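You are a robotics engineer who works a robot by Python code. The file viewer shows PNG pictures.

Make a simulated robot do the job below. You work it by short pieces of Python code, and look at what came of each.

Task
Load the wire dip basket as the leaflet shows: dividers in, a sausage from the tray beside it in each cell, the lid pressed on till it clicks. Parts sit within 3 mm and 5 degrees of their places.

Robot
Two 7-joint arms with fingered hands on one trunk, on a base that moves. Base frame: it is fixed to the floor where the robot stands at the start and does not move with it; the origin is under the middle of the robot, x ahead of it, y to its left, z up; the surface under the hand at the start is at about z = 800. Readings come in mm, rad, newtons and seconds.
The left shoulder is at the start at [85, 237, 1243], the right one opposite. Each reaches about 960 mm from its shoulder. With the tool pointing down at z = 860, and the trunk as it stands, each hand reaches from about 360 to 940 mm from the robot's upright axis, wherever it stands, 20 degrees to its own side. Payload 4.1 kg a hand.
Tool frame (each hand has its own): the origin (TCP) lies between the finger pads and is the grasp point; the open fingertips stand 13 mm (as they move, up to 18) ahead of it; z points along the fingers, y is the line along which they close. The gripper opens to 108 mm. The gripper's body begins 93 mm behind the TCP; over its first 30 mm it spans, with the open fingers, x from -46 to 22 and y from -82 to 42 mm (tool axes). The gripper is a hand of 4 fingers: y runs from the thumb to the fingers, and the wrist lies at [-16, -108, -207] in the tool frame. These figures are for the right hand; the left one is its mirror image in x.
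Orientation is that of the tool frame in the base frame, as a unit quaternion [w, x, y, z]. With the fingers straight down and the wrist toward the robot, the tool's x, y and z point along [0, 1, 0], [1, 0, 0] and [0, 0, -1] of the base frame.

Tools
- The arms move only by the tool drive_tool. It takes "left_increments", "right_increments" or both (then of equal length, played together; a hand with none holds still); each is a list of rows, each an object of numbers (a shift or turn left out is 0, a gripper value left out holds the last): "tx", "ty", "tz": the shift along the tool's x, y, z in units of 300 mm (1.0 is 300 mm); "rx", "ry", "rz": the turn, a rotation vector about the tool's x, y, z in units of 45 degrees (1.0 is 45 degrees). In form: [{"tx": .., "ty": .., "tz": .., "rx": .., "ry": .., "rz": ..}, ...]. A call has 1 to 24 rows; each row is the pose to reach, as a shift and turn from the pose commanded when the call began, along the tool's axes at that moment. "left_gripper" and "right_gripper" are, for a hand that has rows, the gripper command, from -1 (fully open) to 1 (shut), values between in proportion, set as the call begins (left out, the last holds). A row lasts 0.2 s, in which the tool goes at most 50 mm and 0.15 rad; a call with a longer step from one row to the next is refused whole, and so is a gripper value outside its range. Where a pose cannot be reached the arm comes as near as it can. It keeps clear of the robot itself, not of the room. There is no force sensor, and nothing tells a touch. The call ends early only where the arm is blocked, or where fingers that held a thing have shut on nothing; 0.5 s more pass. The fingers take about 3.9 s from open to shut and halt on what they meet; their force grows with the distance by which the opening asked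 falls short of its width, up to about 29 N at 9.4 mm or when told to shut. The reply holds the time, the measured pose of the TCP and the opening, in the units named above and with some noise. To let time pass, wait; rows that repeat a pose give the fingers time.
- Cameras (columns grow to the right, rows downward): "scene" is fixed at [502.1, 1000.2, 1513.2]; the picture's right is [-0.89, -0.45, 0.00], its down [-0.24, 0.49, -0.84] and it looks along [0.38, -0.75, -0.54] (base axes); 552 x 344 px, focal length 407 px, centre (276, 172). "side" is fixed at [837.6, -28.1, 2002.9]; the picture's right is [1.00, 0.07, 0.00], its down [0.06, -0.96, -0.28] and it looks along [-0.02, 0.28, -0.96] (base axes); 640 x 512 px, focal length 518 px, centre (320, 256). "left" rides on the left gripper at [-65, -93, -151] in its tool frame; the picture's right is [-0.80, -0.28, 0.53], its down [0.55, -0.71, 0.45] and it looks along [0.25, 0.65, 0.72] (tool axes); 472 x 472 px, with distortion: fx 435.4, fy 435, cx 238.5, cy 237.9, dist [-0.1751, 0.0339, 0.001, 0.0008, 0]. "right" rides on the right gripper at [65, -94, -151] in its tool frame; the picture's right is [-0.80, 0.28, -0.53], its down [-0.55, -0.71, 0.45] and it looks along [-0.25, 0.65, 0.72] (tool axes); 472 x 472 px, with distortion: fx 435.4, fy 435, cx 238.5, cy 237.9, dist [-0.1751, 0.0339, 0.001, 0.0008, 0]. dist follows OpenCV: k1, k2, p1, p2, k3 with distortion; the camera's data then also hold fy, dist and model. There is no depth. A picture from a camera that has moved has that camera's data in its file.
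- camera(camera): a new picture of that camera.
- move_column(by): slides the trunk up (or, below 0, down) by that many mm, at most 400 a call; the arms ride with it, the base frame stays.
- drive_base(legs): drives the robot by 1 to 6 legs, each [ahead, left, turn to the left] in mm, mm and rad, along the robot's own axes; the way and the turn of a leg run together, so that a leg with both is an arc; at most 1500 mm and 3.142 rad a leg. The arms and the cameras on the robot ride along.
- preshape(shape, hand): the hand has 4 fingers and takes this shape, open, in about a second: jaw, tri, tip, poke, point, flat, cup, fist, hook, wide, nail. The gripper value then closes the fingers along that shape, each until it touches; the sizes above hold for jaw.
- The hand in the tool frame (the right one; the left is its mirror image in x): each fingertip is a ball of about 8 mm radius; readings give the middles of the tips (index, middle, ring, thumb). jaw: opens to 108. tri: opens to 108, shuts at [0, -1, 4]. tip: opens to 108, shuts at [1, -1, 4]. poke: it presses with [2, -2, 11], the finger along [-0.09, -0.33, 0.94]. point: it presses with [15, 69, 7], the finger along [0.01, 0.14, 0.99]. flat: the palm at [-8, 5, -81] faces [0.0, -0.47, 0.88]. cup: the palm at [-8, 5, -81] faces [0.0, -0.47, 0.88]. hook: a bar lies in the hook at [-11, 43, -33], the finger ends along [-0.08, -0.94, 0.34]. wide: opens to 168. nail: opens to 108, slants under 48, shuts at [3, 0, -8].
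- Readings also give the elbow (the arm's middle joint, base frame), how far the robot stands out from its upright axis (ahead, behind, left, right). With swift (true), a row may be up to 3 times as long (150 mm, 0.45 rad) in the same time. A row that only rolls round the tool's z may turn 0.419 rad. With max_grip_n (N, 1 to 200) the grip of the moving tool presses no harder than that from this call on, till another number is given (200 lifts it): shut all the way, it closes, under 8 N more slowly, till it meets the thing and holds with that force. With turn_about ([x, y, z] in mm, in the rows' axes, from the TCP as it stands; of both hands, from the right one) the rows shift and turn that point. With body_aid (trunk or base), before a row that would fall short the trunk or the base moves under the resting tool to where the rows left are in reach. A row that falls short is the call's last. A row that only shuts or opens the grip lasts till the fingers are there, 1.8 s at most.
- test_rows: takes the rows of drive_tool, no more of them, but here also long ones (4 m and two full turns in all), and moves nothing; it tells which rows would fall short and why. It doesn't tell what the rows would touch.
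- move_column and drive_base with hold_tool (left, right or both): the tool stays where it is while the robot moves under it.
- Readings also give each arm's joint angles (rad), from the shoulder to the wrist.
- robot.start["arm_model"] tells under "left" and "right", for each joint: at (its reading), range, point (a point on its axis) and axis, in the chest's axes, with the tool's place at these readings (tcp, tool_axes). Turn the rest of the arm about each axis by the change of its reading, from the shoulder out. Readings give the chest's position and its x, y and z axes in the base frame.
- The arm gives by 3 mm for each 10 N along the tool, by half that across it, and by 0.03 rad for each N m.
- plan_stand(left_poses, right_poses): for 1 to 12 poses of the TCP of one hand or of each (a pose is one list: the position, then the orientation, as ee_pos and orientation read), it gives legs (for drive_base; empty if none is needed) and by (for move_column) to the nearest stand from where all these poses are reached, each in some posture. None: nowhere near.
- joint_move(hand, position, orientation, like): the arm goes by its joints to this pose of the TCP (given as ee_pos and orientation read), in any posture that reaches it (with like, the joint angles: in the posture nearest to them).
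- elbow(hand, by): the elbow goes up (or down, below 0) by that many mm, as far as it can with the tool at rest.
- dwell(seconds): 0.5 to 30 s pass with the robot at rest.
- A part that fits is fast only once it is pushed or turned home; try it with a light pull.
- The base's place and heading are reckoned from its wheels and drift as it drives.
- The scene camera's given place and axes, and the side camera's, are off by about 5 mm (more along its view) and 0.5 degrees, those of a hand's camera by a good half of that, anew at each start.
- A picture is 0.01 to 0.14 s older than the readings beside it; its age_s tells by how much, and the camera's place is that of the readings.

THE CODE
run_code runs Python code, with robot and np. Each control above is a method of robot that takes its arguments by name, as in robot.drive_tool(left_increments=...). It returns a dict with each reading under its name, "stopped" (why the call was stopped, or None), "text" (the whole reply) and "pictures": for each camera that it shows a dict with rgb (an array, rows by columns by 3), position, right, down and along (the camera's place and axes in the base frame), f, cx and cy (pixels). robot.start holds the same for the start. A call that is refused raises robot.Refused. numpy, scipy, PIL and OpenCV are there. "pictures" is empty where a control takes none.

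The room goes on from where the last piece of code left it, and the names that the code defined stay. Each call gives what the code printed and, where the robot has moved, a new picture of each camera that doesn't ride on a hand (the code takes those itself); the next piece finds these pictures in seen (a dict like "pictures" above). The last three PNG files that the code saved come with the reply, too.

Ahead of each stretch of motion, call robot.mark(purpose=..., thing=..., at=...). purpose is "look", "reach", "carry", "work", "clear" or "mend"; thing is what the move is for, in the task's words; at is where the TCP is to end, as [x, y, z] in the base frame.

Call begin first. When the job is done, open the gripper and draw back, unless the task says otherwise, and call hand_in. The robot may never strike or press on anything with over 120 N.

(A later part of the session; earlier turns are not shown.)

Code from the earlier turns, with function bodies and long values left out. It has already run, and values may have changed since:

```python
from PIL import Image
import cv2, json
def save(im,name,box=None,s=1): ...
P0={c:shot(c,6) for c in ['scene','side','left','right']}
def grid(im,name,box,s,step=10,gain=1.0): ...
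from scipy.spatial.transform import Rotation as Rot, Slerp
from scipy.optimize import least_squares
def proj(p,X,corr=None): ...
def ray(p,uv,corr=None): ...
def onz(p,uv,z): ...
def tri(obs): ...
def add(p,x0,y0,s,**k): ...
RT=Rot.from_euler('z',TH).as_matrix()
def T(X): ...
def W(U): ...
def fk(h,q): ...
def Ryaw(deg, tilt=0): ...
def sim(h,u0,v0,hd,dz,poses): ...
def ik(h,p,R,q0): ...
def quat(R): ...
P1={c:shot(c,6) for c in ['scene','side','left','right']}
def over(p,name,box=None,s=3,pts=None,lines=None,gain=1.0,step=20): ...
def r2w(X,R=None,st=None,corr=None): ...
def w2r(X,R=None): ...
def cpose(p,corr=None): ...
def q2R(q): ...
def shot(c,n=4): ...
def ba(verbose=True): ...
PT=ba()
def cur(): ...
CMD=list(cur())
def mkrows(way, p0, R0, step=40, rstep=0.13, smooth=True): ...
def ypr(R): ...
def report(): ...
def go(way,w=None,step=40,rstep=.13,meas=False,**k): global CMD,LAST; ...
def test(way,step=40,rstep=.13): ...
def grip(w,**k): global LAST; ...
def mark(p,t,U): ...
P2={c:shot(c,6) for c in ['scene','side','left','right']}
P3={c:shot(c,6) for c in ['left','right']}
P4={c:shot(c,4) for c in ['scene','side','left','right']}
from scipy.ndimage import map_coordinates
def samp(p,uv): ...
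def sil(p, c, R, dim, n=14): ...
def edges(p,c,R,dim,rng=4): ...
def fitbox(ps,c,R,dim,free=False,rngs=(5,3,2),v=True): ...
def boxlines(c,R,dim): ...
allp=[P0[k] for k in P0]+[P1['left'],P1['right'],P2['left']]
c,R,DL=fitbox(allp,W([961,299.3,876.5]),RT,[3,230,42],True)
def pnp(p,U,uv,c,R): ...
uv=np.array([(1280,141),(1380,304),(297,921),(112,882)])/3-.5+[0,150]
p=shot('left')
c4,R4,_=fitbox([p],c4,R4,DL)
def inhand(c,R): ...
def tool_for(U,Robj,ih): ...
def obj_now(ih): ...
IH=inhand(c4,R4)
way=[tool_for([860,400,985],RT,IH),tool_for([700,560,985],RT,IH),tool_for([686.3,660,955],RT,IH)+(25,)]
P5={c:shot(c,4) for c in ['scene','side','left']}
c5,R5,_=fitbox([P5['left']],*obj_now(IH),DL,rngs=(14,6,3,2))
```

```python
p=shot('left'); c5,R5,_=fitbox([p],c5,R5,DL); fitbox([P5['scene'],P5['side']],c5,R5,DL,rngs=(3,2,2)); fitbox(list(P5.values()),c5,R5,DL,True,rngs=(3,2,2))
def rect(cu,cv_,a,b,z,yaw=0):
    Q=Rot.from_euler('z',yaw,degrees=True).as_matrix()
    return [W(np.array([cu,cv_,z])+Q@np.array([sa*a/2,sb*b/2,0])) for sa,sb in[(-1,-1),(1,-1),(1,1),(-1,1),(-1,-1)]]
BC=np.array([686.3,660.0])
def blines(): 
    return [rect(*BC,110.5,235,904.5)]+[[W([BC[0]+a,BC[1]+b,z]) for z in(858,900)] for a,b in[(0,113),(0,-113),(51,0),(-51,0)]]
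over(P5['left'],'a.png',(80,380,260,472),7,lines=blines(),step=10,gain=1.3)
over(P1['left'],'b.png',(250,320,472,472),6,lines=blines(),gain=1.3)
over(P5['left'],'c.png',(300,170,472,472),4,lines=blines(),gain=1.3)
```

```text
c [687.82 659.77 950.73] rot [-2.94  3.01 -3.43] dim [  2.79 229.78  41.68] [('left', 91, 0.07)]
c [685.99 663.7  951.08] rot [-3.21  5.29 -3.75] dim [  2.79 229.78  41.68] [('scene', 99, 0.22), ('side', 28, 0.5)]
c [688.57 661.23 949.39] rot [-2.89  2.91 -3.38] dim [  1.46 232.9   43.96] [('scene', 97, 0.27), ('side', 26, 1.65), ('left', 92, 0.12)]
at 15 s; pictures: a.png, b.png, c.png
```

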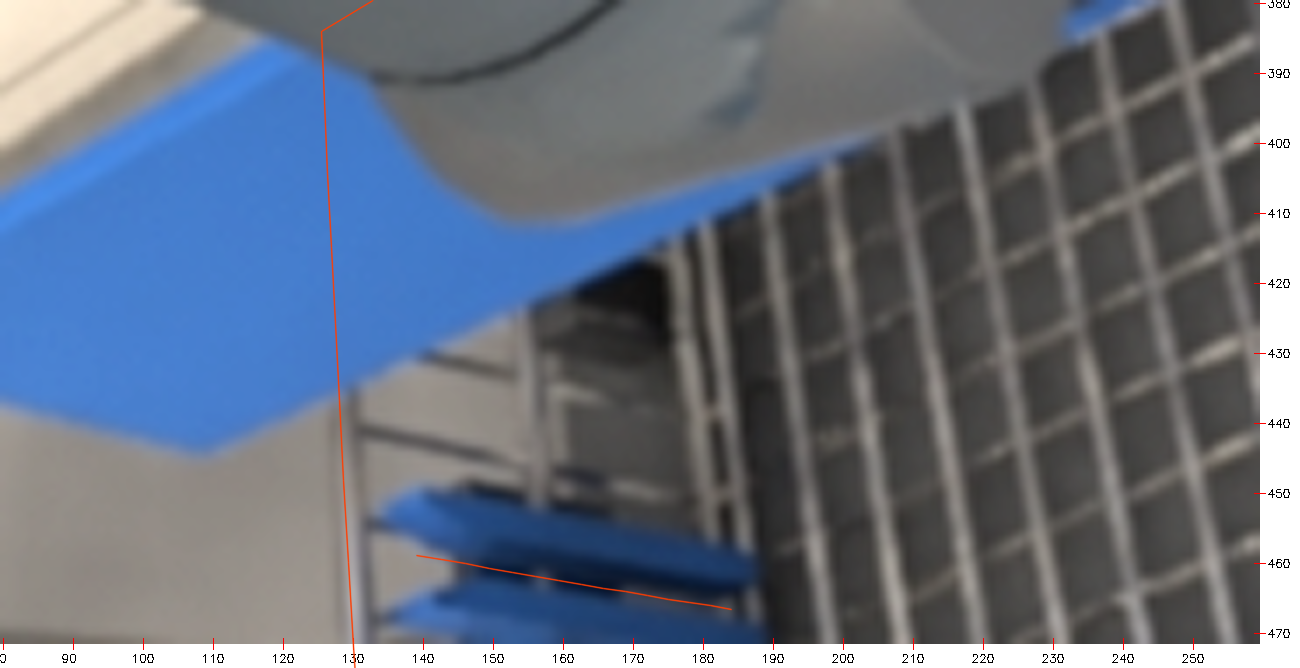

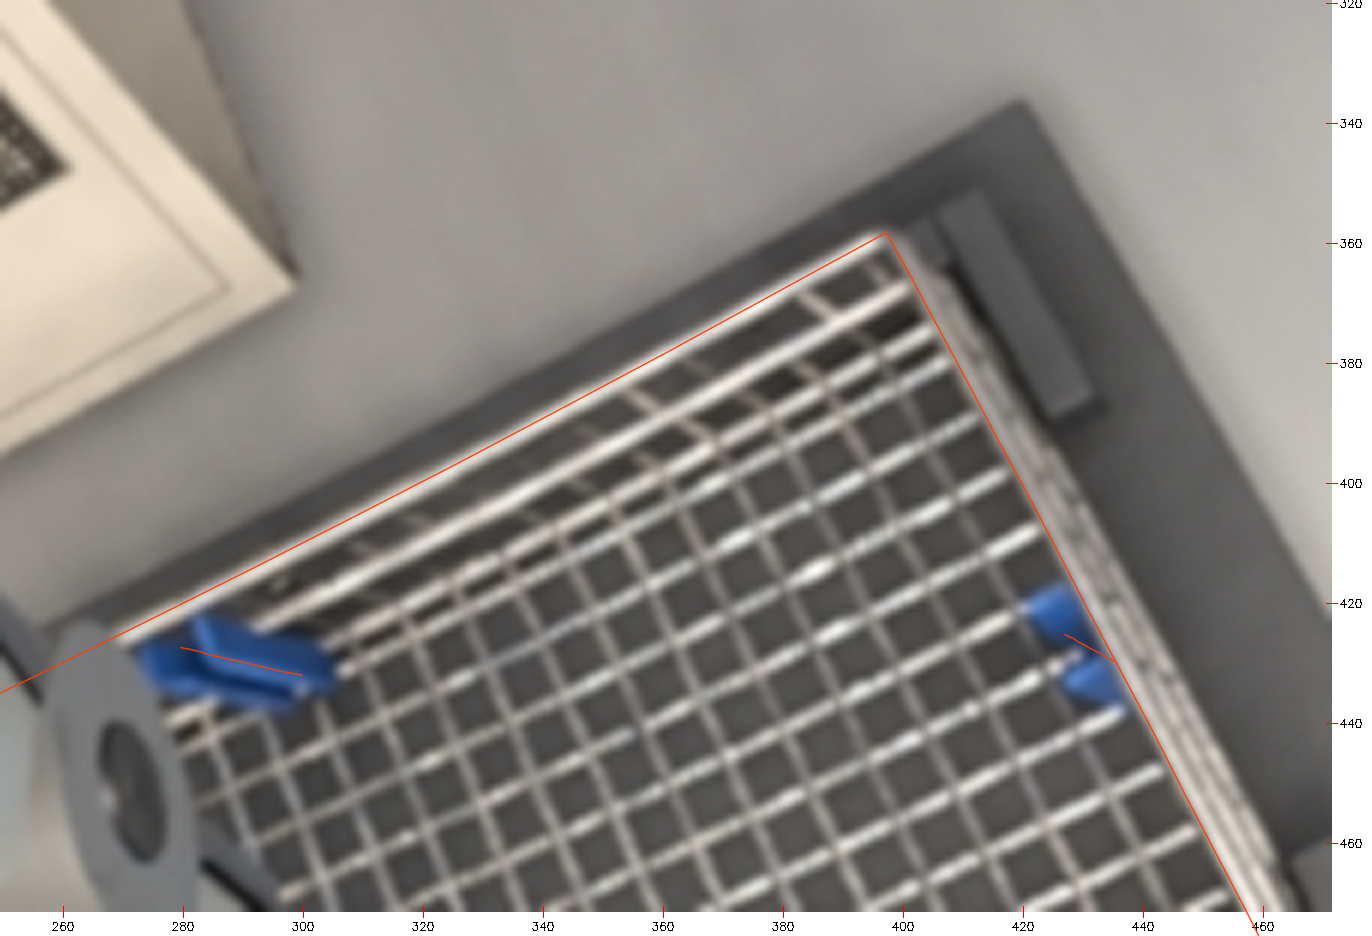

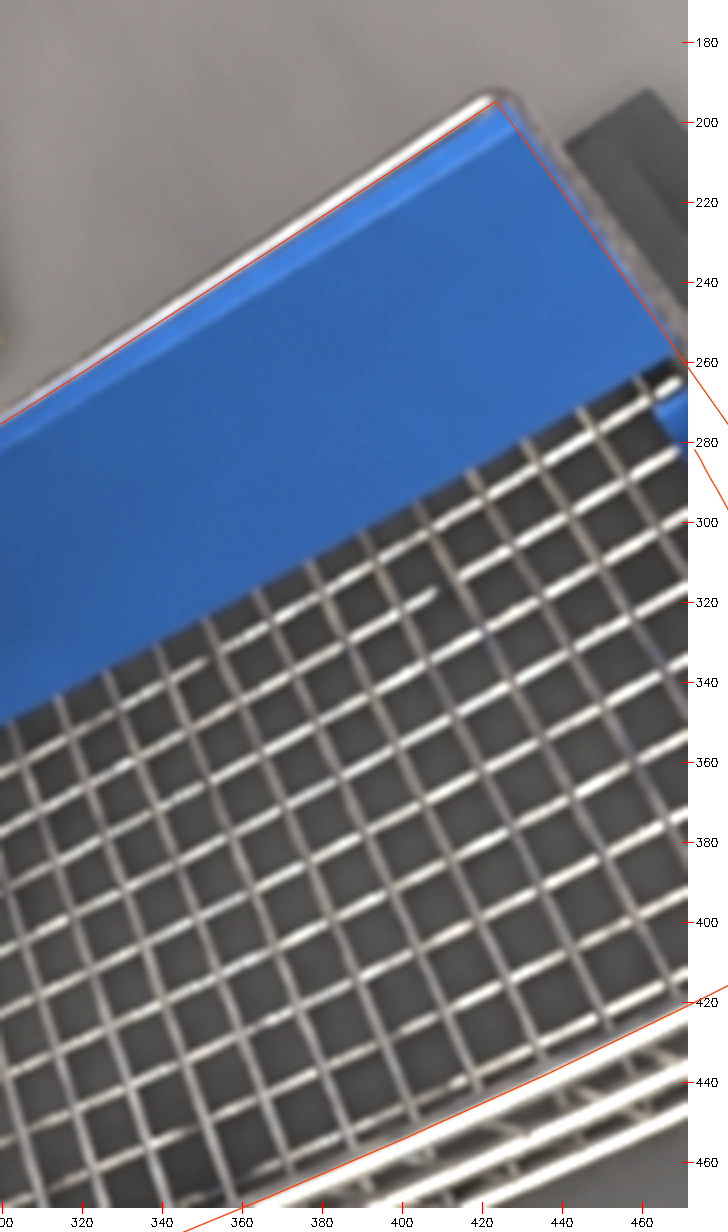

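```python
def ortho(p,z,u0,u1,v0,v1,s=4):
    U,V=np.meshgrid(np.arange(u1,u0,-1/s),np.arange(v1,v0,-1/s),indexing='ij')
    uv=proj(p,W(np.stack([U,V,np.full_like(U,z)],-1))); im=samp(p,uv); H,Wd=p['rgb'].shape[:2]
    im[(uv[...,0]<0)|(uv[...,1]<0)|(uv[...,0]>Wd-1)|(uv[...,1]>H-1)]=0
    return im
def orthoimg(p,z,u0,u1,v0,v1,s=4,st=20):
    c=ortho(p,z,u0,u1,v0,v1,s).astype(np.uint8); c=cv2.copyMakeBorder(c,0,22,0,40,cv2.BORDER_CONSTANT,value=(255,255,255)); H,Wd=c.shape[0]-22,c.shape[1]-40
    for v in range(-(-v0//st)*st,v1,st): X=int((v1-v)*s); cv2.line(c,(X,H-8),(X,H+4),(255,0,0),1); cv2.putText(c,str(v),(X-12,H+17),0,.4,(0,0,0),1)
    for u in range(-(-u0//st)*st,u1,st): Y=int((u1-u)*s); cv2.line(c,(Wd-8,Y),(Wd+4,Y),(255,0,0),1); cv2.putText(c,str(u),(Wd+6,Y+4),0,.4,(0,0,0),1)
    return c
from scipy.signal import find_peaks
from scipy.ndimage import gaussian_filter1d
def wires(p,z,u0,u1,v0,v1,ax):
    im=ortho(p,z,u0,u1,v0,v1,10).mean(-1).mean(1-ax); im=gaussian_filter1d(im,5)
    k,_=find_peaks(im,prominence=8,distance=30); return (u1,v1)[ax]-k/10
for v in(560,600,640,700,735): print(v,wires(P5['left'],857,630,735,v,v+24,0))
for u in(660,690): print(u,wires(P5['left'],857,u,u+12,540,782,1))
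print(wires(P1['left'],857,660,745,560,600,0)); print(wires(P1['left'],857,700,724,540,660,1))
for n,uv in [('+u',(375,223)),('-v',(452,230)),('-u',(420,447)),('-u',(465,425.5)),('+v',(129,440)),('+v',(130.5,465))]:
    print(n,[T(onz(P5['left'],uv,z)) for z in(904.5,906.5)])
Image.fromarray(np.vstack([orthoimg(P5['left'],857,610,760,520,800),orthoimg(P5['left'],906,610,760,520,800)])).save('a.png')
```

```text
560 [717.7 708.6 699.5 690.4 681.3 672.2 663.1 654. ]
600 [717.6 708.6 699.4 690.3 681.3 672.2 663.1 653.9 644.8 640.1 634.3]
640 [717.6 708.5 699.4 690.4 681.2 672.1 663.  653.9 640.7]
700 [727.3 717.6 708.5 699.5 690.4 681.2 672.1]
735 [708.7 698.9 680.9]
660 [724.  714.7 705.3 696.  686.7 677.3 667.8 658.5 649.1 639.8 630.4 620.9 611.6 602.2 592.8 583.4 574.1]
690 [775.2 770.9 761.4 752.2 742.8 733.5 724.2 714.7 705.5 696.1 686.7 677.4 667.9 658.5 649.1 639.7 630.3 621.  611.8 602.3 584.3 574.7 565.4]
[740.5 735.3 726.3 717.1 708.  698.9 689.8 680.6 671.6 662.6]
[650.1 640.8 631.4 622.1 612.6 603.2 593.9 584.4 575.1 566.  556.4 546.1]
+u [array([743.79, 572.25, 904.5 ]), array([742.2 , 572.06, 906.5 ])]
-v [array([713.55, 541.39, 904.5 ]), array([712.27, 541.52, 906.5 ])]
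-u [array([630.45, 600.77, 904.5 ]), array([630.04, 600.29, 906.5 ])]
-u [array([630.58, 580.19, 904.5 ]), array([630.17, 579.92, 906.5 ])]
+v [array([699.55, 776.62, 904.5 ]), array([698.42, 774.32, 906.5 ])]
+v [array([682.66, 776.61, 904.5 ]), array([681.7, 774.3, 906.5])]
at 15 s; pictures: a.png
```

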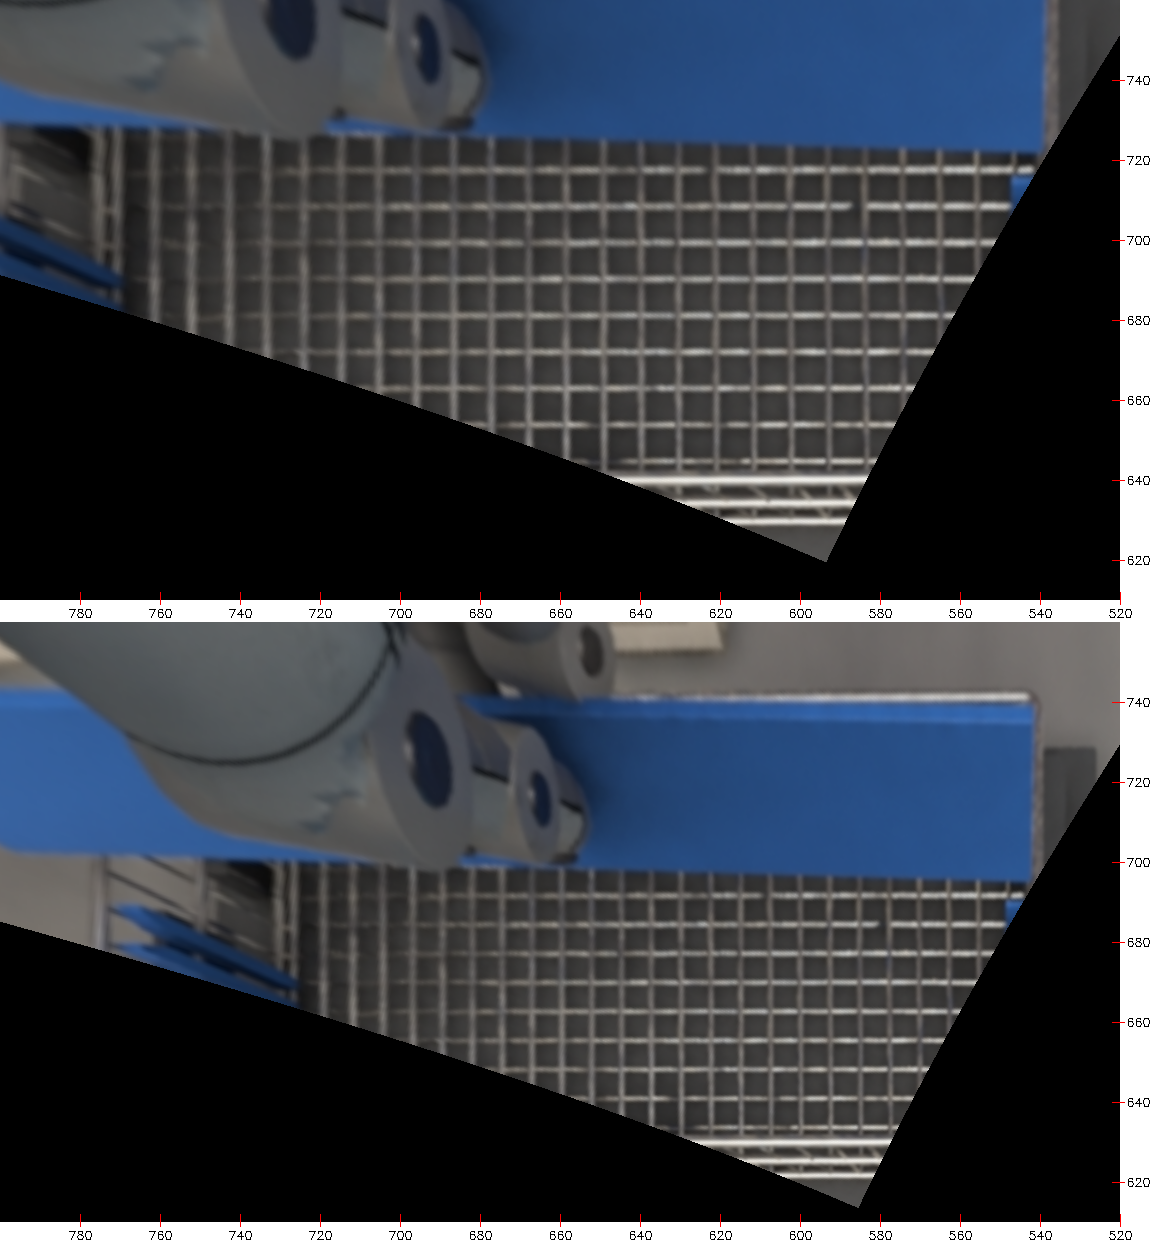

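```python
BC=np.array([686.4,659.0])
def boff(p,ur=(655,700),vr=(600,700)):
    a=wires(p,857,ur[0]-5,ur[1]+3,*vr,0); b=wires(p,857,*ur,*vr,1)
    du=(a-690.35+4.55)%9.1-4.55; dv=(b-658.5+4.69)%9.38-4.69
    print('grid offset',du,dv); return np.array([np.median(du),np.median(dv)])
IH=inhand(c5,R5)
go([tool_for([*BC,933],RT,IH)],step=12)
P6={c:shot(c,4) for c in ['left']}
c6,R6,_=fitbox([P6['left']],*obj_now(IH),DL,rngs=(10,6,3,2)); o=boff(P6['left'],(655,690))
over(P6['left'],'a.png',(0,150,472,472),3,lines=boxlines(c6,R6,DL)+blines())
```

```text
t 17.0 stopped None at [687.39 634.73 944.44] rot [ 7.47 -7.94  5.63] cmd [689.39 635.31 945.19] w 0.0 
  q [0.375, 1.265, -0.717, 2.293, 0.36, -1.286, 1.208] tips [[-9.6, 4.2, 5.3], [9.0, 5.5, 4.1], [26.7, -3.8, -71.7], [-1.6, -8.4, 2.7]] chest z 1237.5
c [685.32 658.62 934.64] rot [-0.22  1.49  0.02] dim [  2.79 229.78  41.68] [('left', 91, 0.11)]
grid offset [0.85 0.85 0.75 0.75 0.75] [1.58 1.46 1.44 1.42 1.4  1.28 1.26 1.24 1.22 1.2  1.08]
at 17 s; pictures: scene, side, a.png
```

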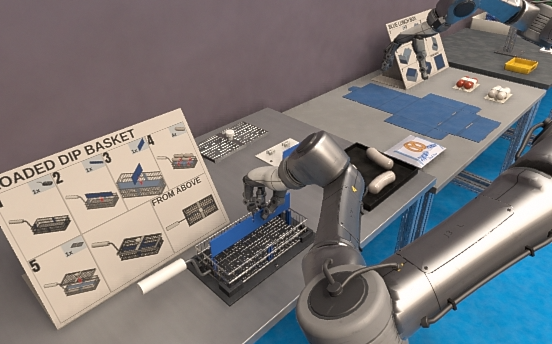

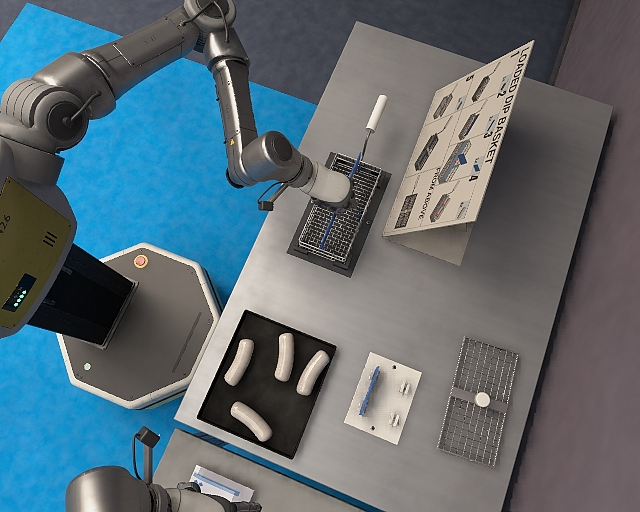

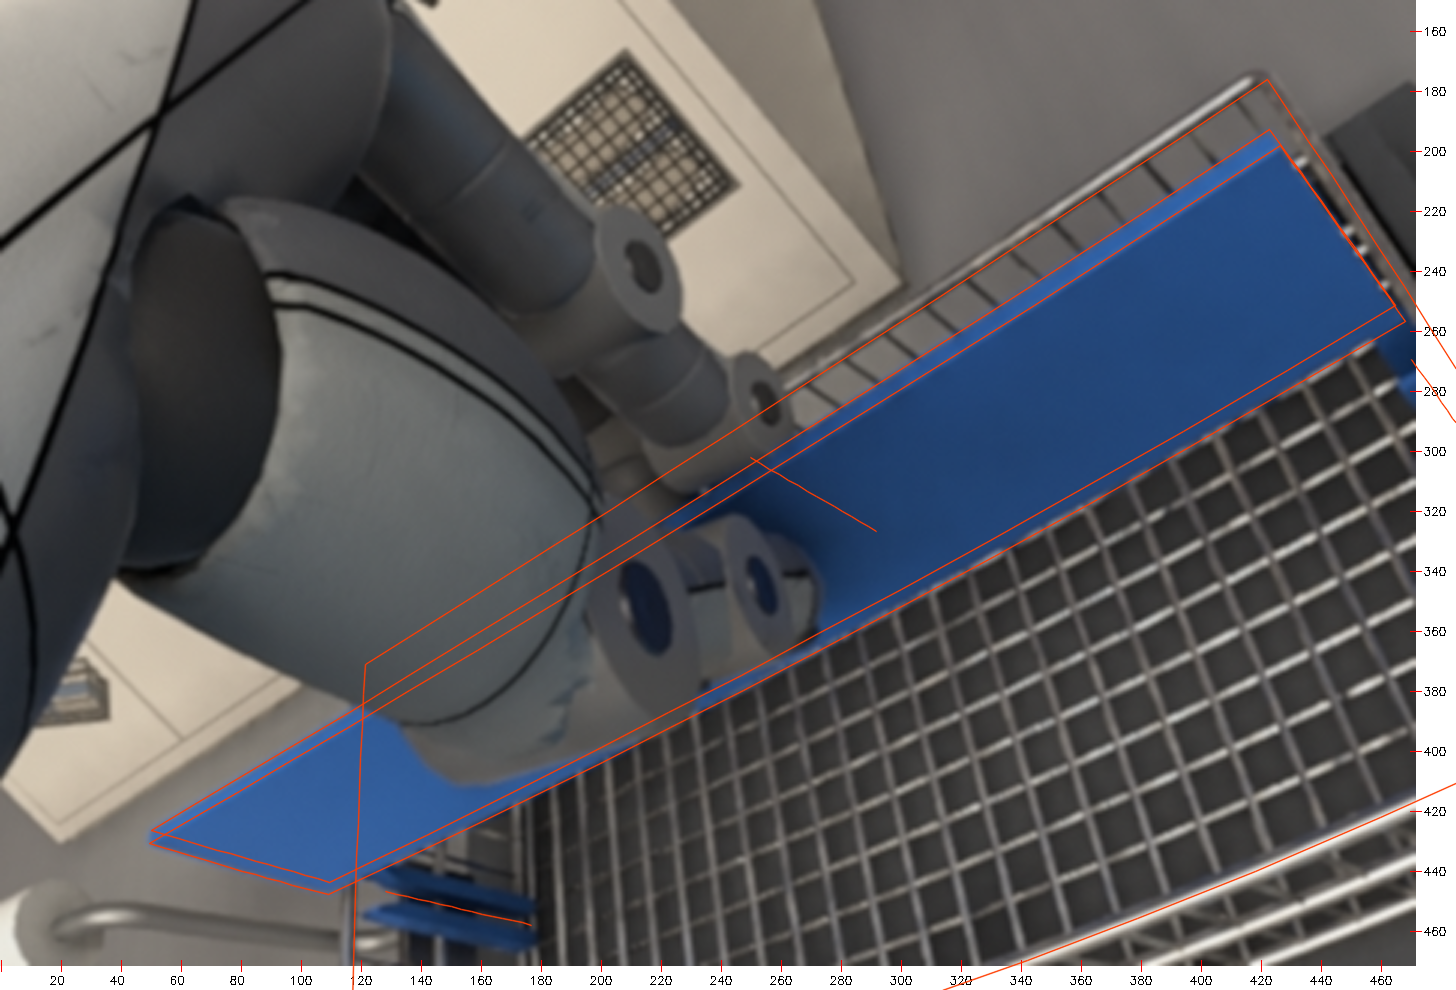

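```python
IH=inhand(c6,R6)
go([tool_for([686.8,660.0,930.5],RT,IH),tool_for([686.8,660.0,915],RT,IH)],step=5)
P7={c:shot(c,4) for c in ['left']}
c7,R7,_=fitbox([P7['left']],*obj_now(IH),DL,rngs=(10,6,3,2)); o=boff(P7['left'],(650,680))
over(P7['left'],'a.png',(0,130,472,472),3,lines=boxlines(c7,R7,DL)[:1])
```

```text
t 18.3 stopped None at [689.24 636.16 925.74] rot [ 7.48 -9.58  5.6 ] cmd [690.59 636.65 925.57] w 0.0 
  q [0.337, 1.234, -0.731, 2.262, 0.272, -1.25, 1.216] tips [[-8.6, 3.0, 5.1], [10.2, 5.0, 3.2], [26.7, -3.8, -71.7], [-1.0, -8.8, 2.0]] chest z 1237.5
c [687.   660.22 918.44] rot [ 2.96 -2.28 -0.6 ] dim [  2.79 229.78  41.68] [('left', 76, 0.1)]
grid offset [0.85 0.75 0.75 0.85 1.95] [2.68 2.66 2.64 2.62 2.6  2.58 2.56 2.54 2.52 2.5  2.38]
at 18 s; pictures: scene, side, a.png
```

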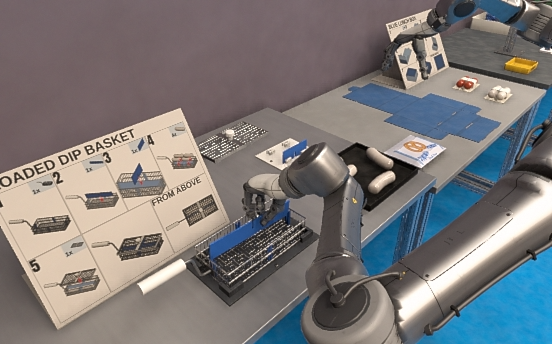

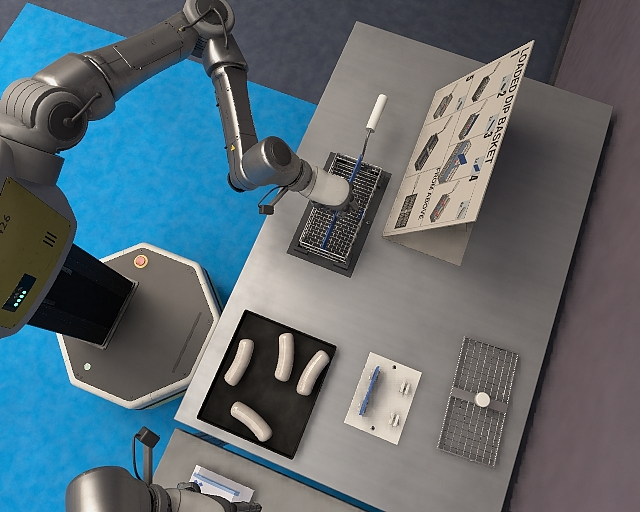

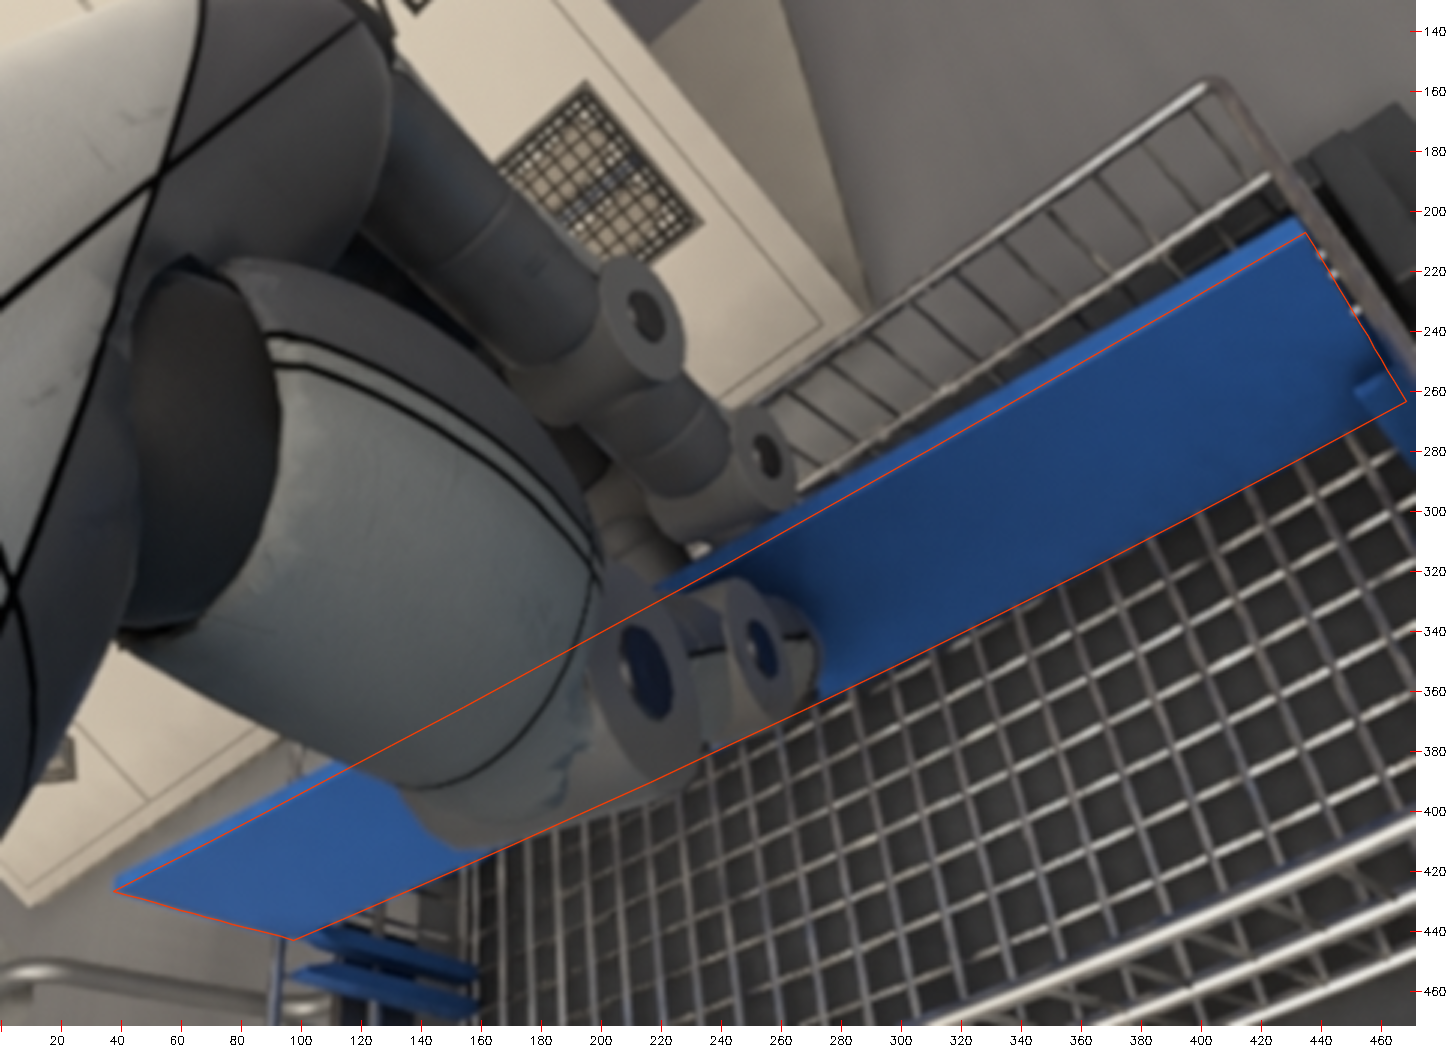

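```python
BC=np.array([687.2,661.5])
over(P7['left'],'a.png',(60,410,170,472),12,gain=1.4,step=10)
over(P7['left'],'b.png',(60,410,170,472),12,lines=boxlines(c7,R7,DL)+blines(),gain=1.4,step=10)
P7['scene']=shot('scene');P7['side']=shot('side')
for sx in(-1,1):
  for sy in(-1,1): print(T(c7+R7@(np.array([sx,sy,-1])*DL/2)))
grid(P7['scene'],'c.png',(190,190,310,290),10)
```

```text
[685.48 546.57 891.67]
[687.4  776.03 903.51]
[688.27 546.54 891.78]
[690.19 776.   903.62]
at 18 s; pictures: a.png, b.png, c.png
```

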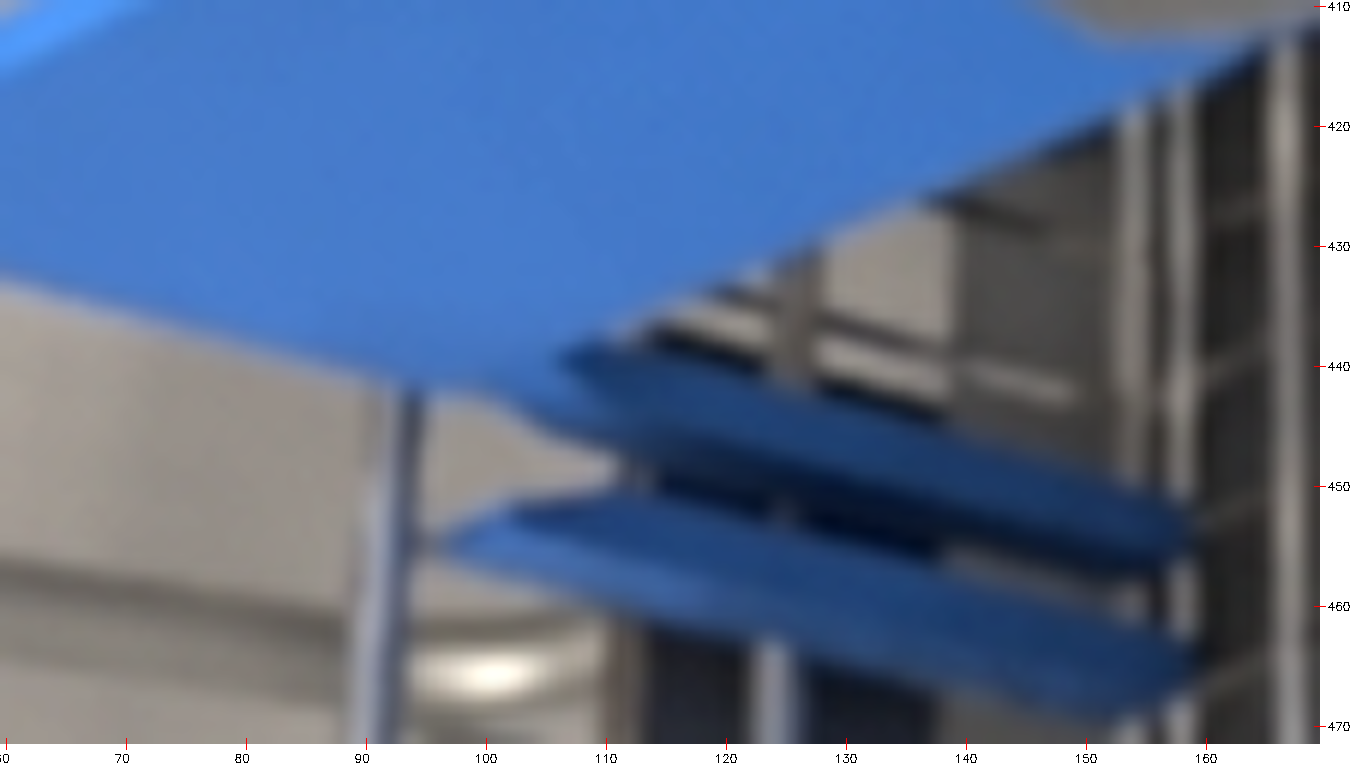

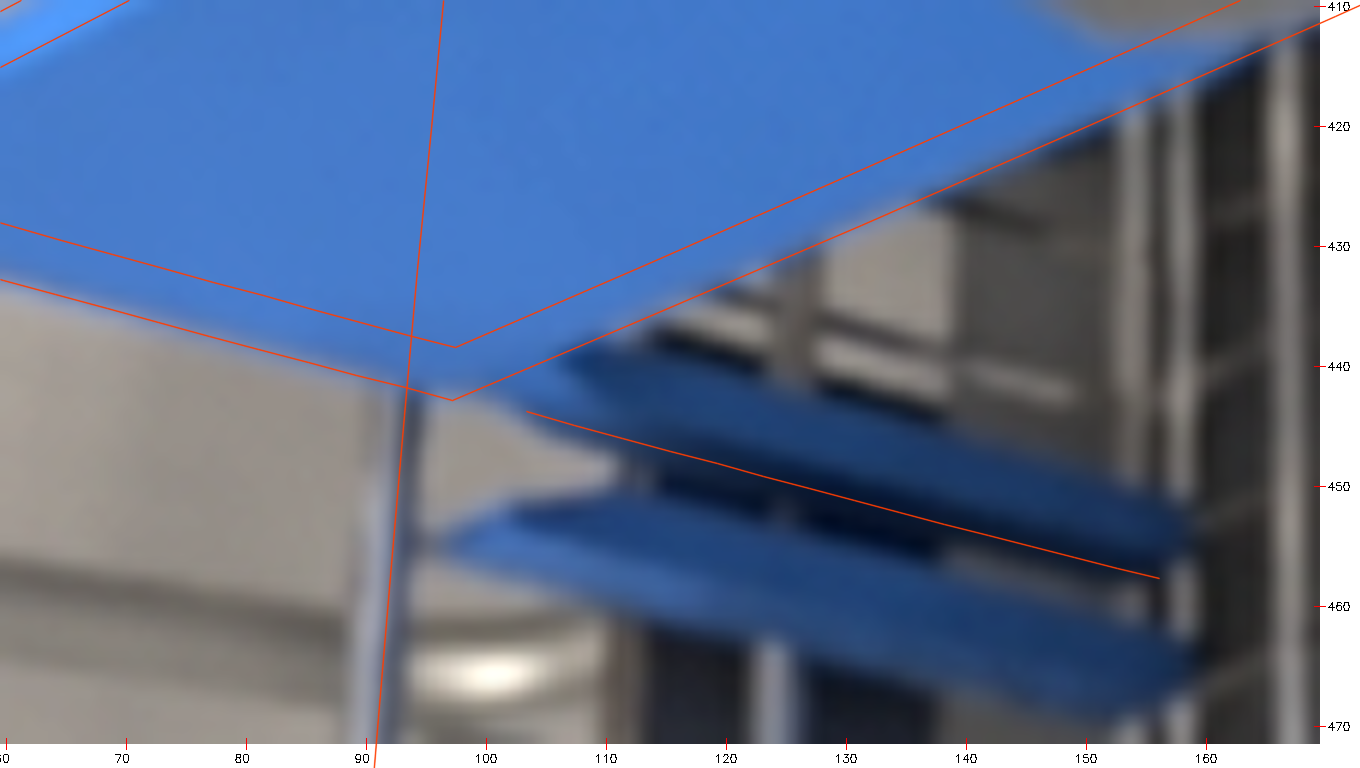

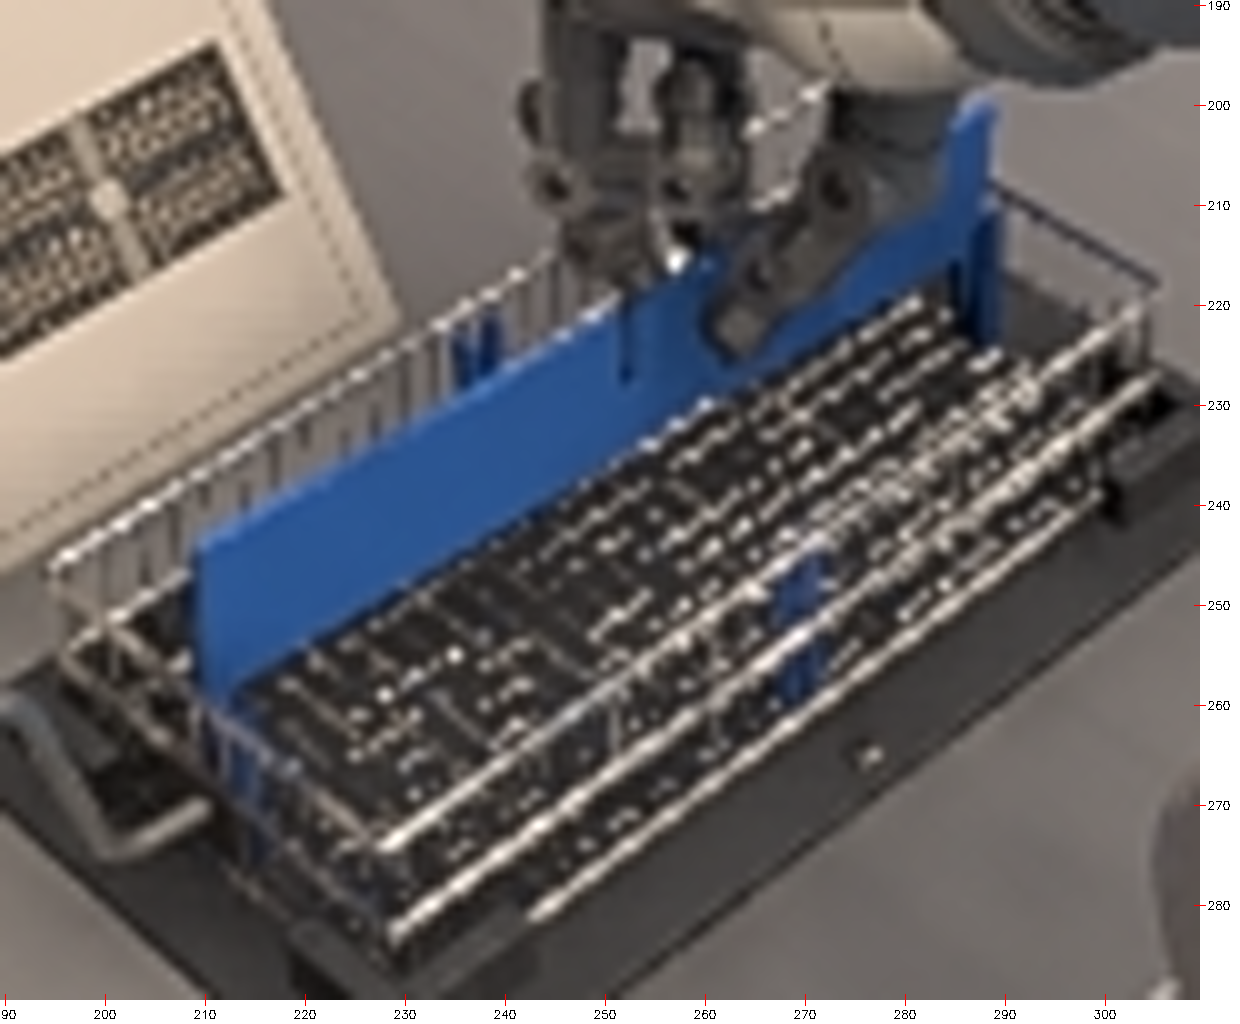

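```python
for v in(560,600,640,700,735): print(v,wires(P7['left'],857,645,712,v,v+24,0))
IH=inhand(c7,R7)
piv=c7+R7@(np.array([0,-1,-1])*DL/2); Q=Rot.from_euler('z',1.1,degrees=True).as_matrix()
cn=piv+Q@(c7-piv)
tg=tool_for(T(cn)+[0,0,2],Q@R7,IH)
mark('mend','long divider',tg[0])
go([tool_for(T(c7)+[0,0,2],R7,IH),tg],step=2.1)
P8={c:shot(c,4) for c in ['left']}
c8,R8,_=fitbox([P8['left']],*obj_now(IH),DL,rngs=(10,6,3,2)); o=boff(P8['left'],(650,680))
over(P8['left'],'a.png',(0,130,472,472),3,lines=boxlines(c8,R8,DL)[:1])
over(P8['left'],'b.png',(60,410,170,472),12,lines=boxlines(c8,R8,DL),gain=1.4,step=10)
```

```text
560 [700.8 691.7 682.6 673.5 664.4 655.2 647.4]
600 [700.5 691.4 682.3 673.2 664.1 654.9 646.9]
640 [709.2 700.1 691.  681.9 672.8 663.7 654.6 646.7]
700 [699.6 690.6 681.6 672.4]
735 [690.4 680.9]
t 19.2 stopped None at [686.93 636.16 927.24] rot [ 7.16 -9.75  6.68] cmd [688.86 636.71 927.57] w 0.0 
  q [0.332, 1.232, -0.724, 2.269, 0.269, -1.265, 1.232] tips [[-10.5, 1.7, 4.4], [11.4, 5.8, 3.5], [26.7, -3.8, -71.7], [-0.9, -10.3, 3.9]] chest z 1237.5
c [684.85 659.59 918.23] rot [ 1.77 -3.29  0.82] dim [  2.79 229.78  41.68] [('left', 79, 0.11)]
grid offset [1.05 1.15 1.25 2.25] [0.78 0.86 0.94 1.02 1.   1.08 1.06 1.14 1.12 1.1  1.18]
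at 19 s; pictures: scene, side, a.png, b.png
```

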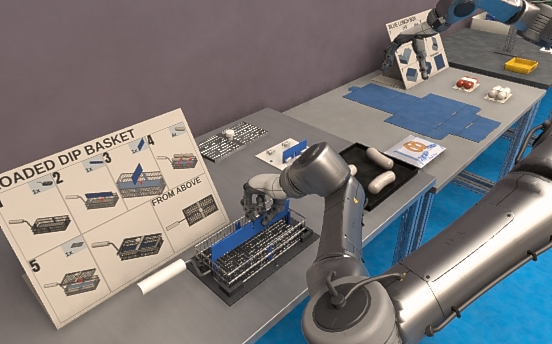

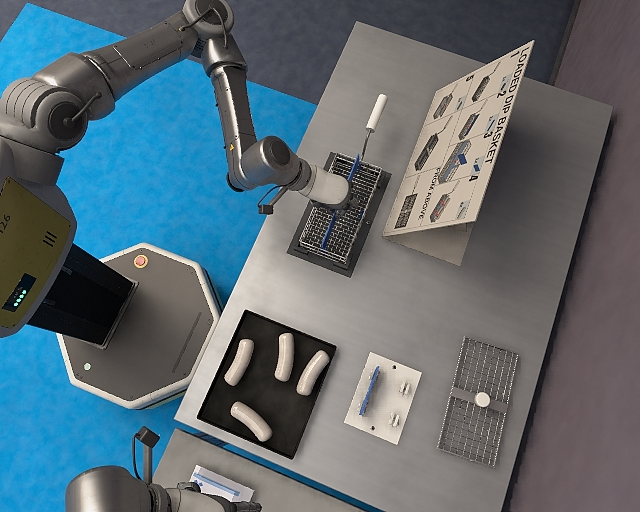

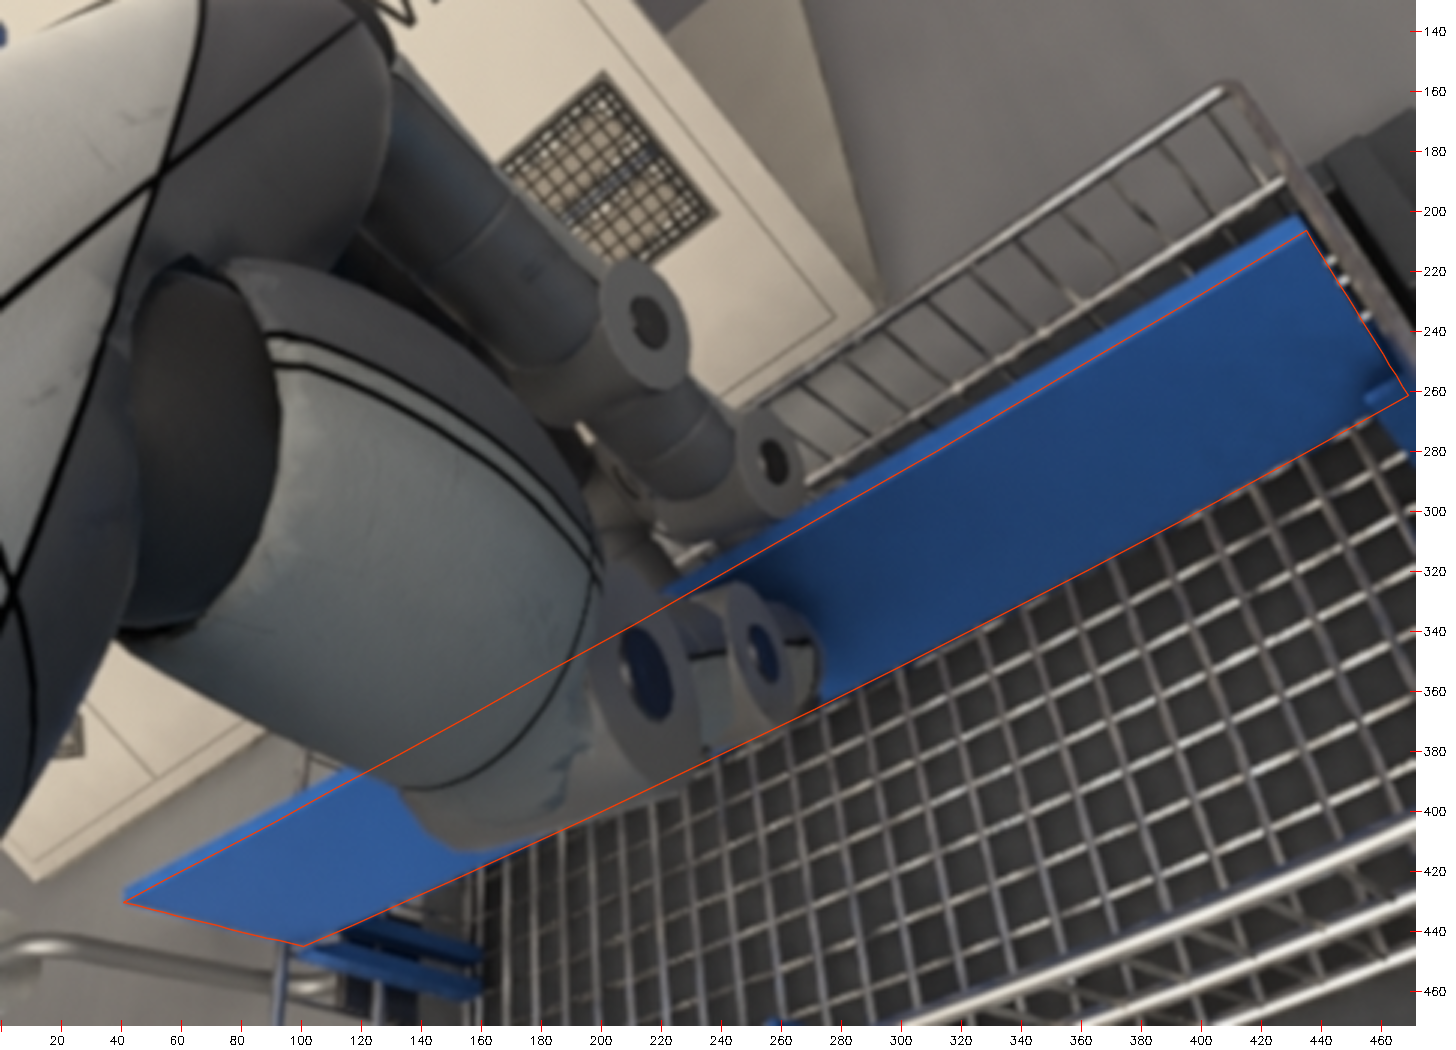

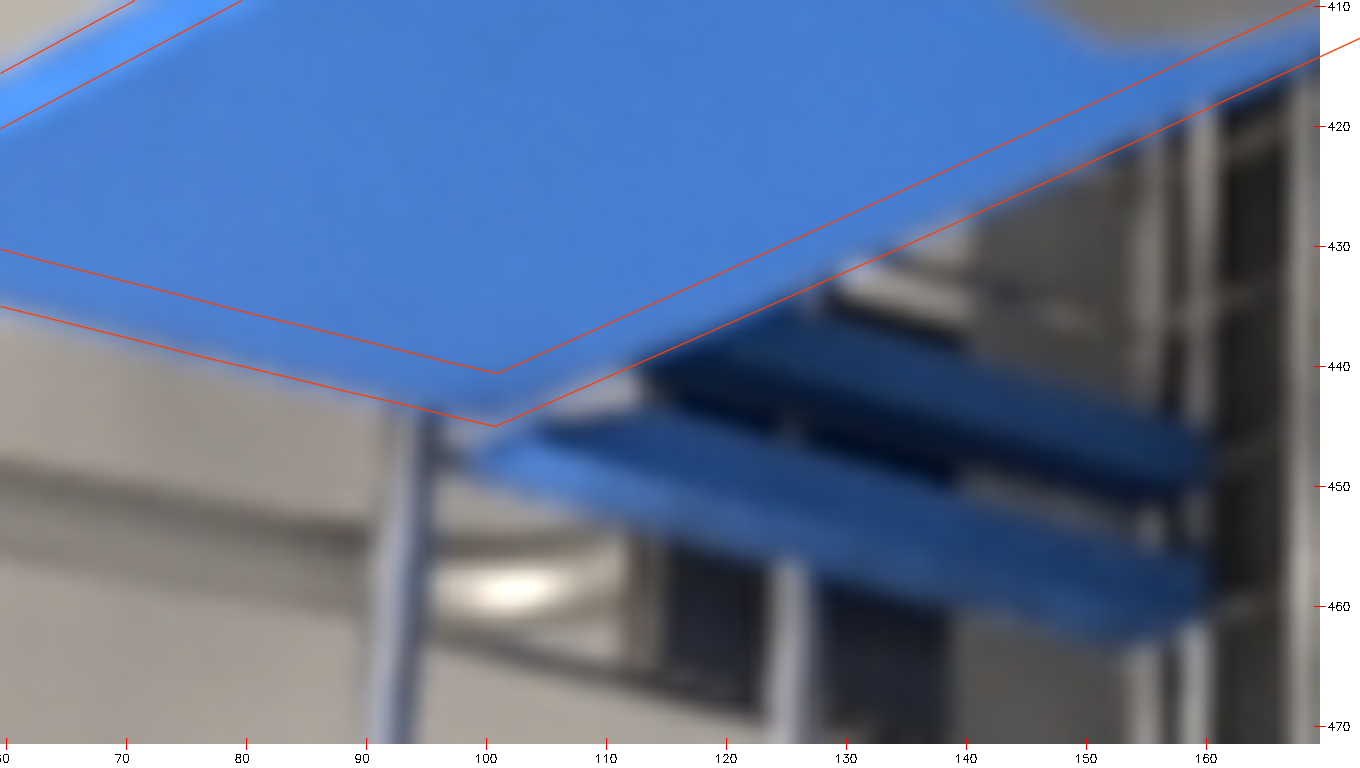

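```python
IH=inhand(c8,R8); RB=Rot.from_euler('z',0.5,degrees=True).as_matrix()@RT
way=[tool_for([686.3,659.9,909],RB,IH)+(4,),tool_for([686.3,659.9,879],RB,IH)+(7,)]
mark('carry','long divider',way[-1][0])
go(way,rstep=.025)
P9={c:shot(c,4) for c in ['left','scene']}
c9,R9,_=fitbox([P9['left']],*obj_now(IH),DL,rngs=(10,6,3,2)); o=boff(P9['left'],(650,675))
over(P9['left'],'a.png',(0,100,472,472),3,lines=boxlines(c9,R9,DL)[:1])
grid(P9['scene'],'c.png',(190,190,310,290),10)
```

```text
t 21.1 stopped None at [687.79 637.07 890.64] rot [ 5.98 -6.11  6.75] cmd [690.71 637.29 888.81] w 0.0 
  q [0.321, 1.194, -0.745, 2.197, 0.298, -1.215, 1.204] tips [[-7.7, 2.0, 3.1], [7.1, 5.2, 2.5], [26.7, -3.8, -71.7], [-0.9, -10.3, 3.9]] chest z 1237.5
c [680.8  660.21 887.79] rot [ 0.15 -2.99  0.31] dim [  2.79 229.78  41.68] [('left', 78, 0.12)]
grid offset [0.25 0.25 0.15] [3.96 3.94 3.92 3.8  3.78 3.76 3.64 3.72 3.6  3.58]
at 21 s; pictures: scene, side, a.png, c.png
```

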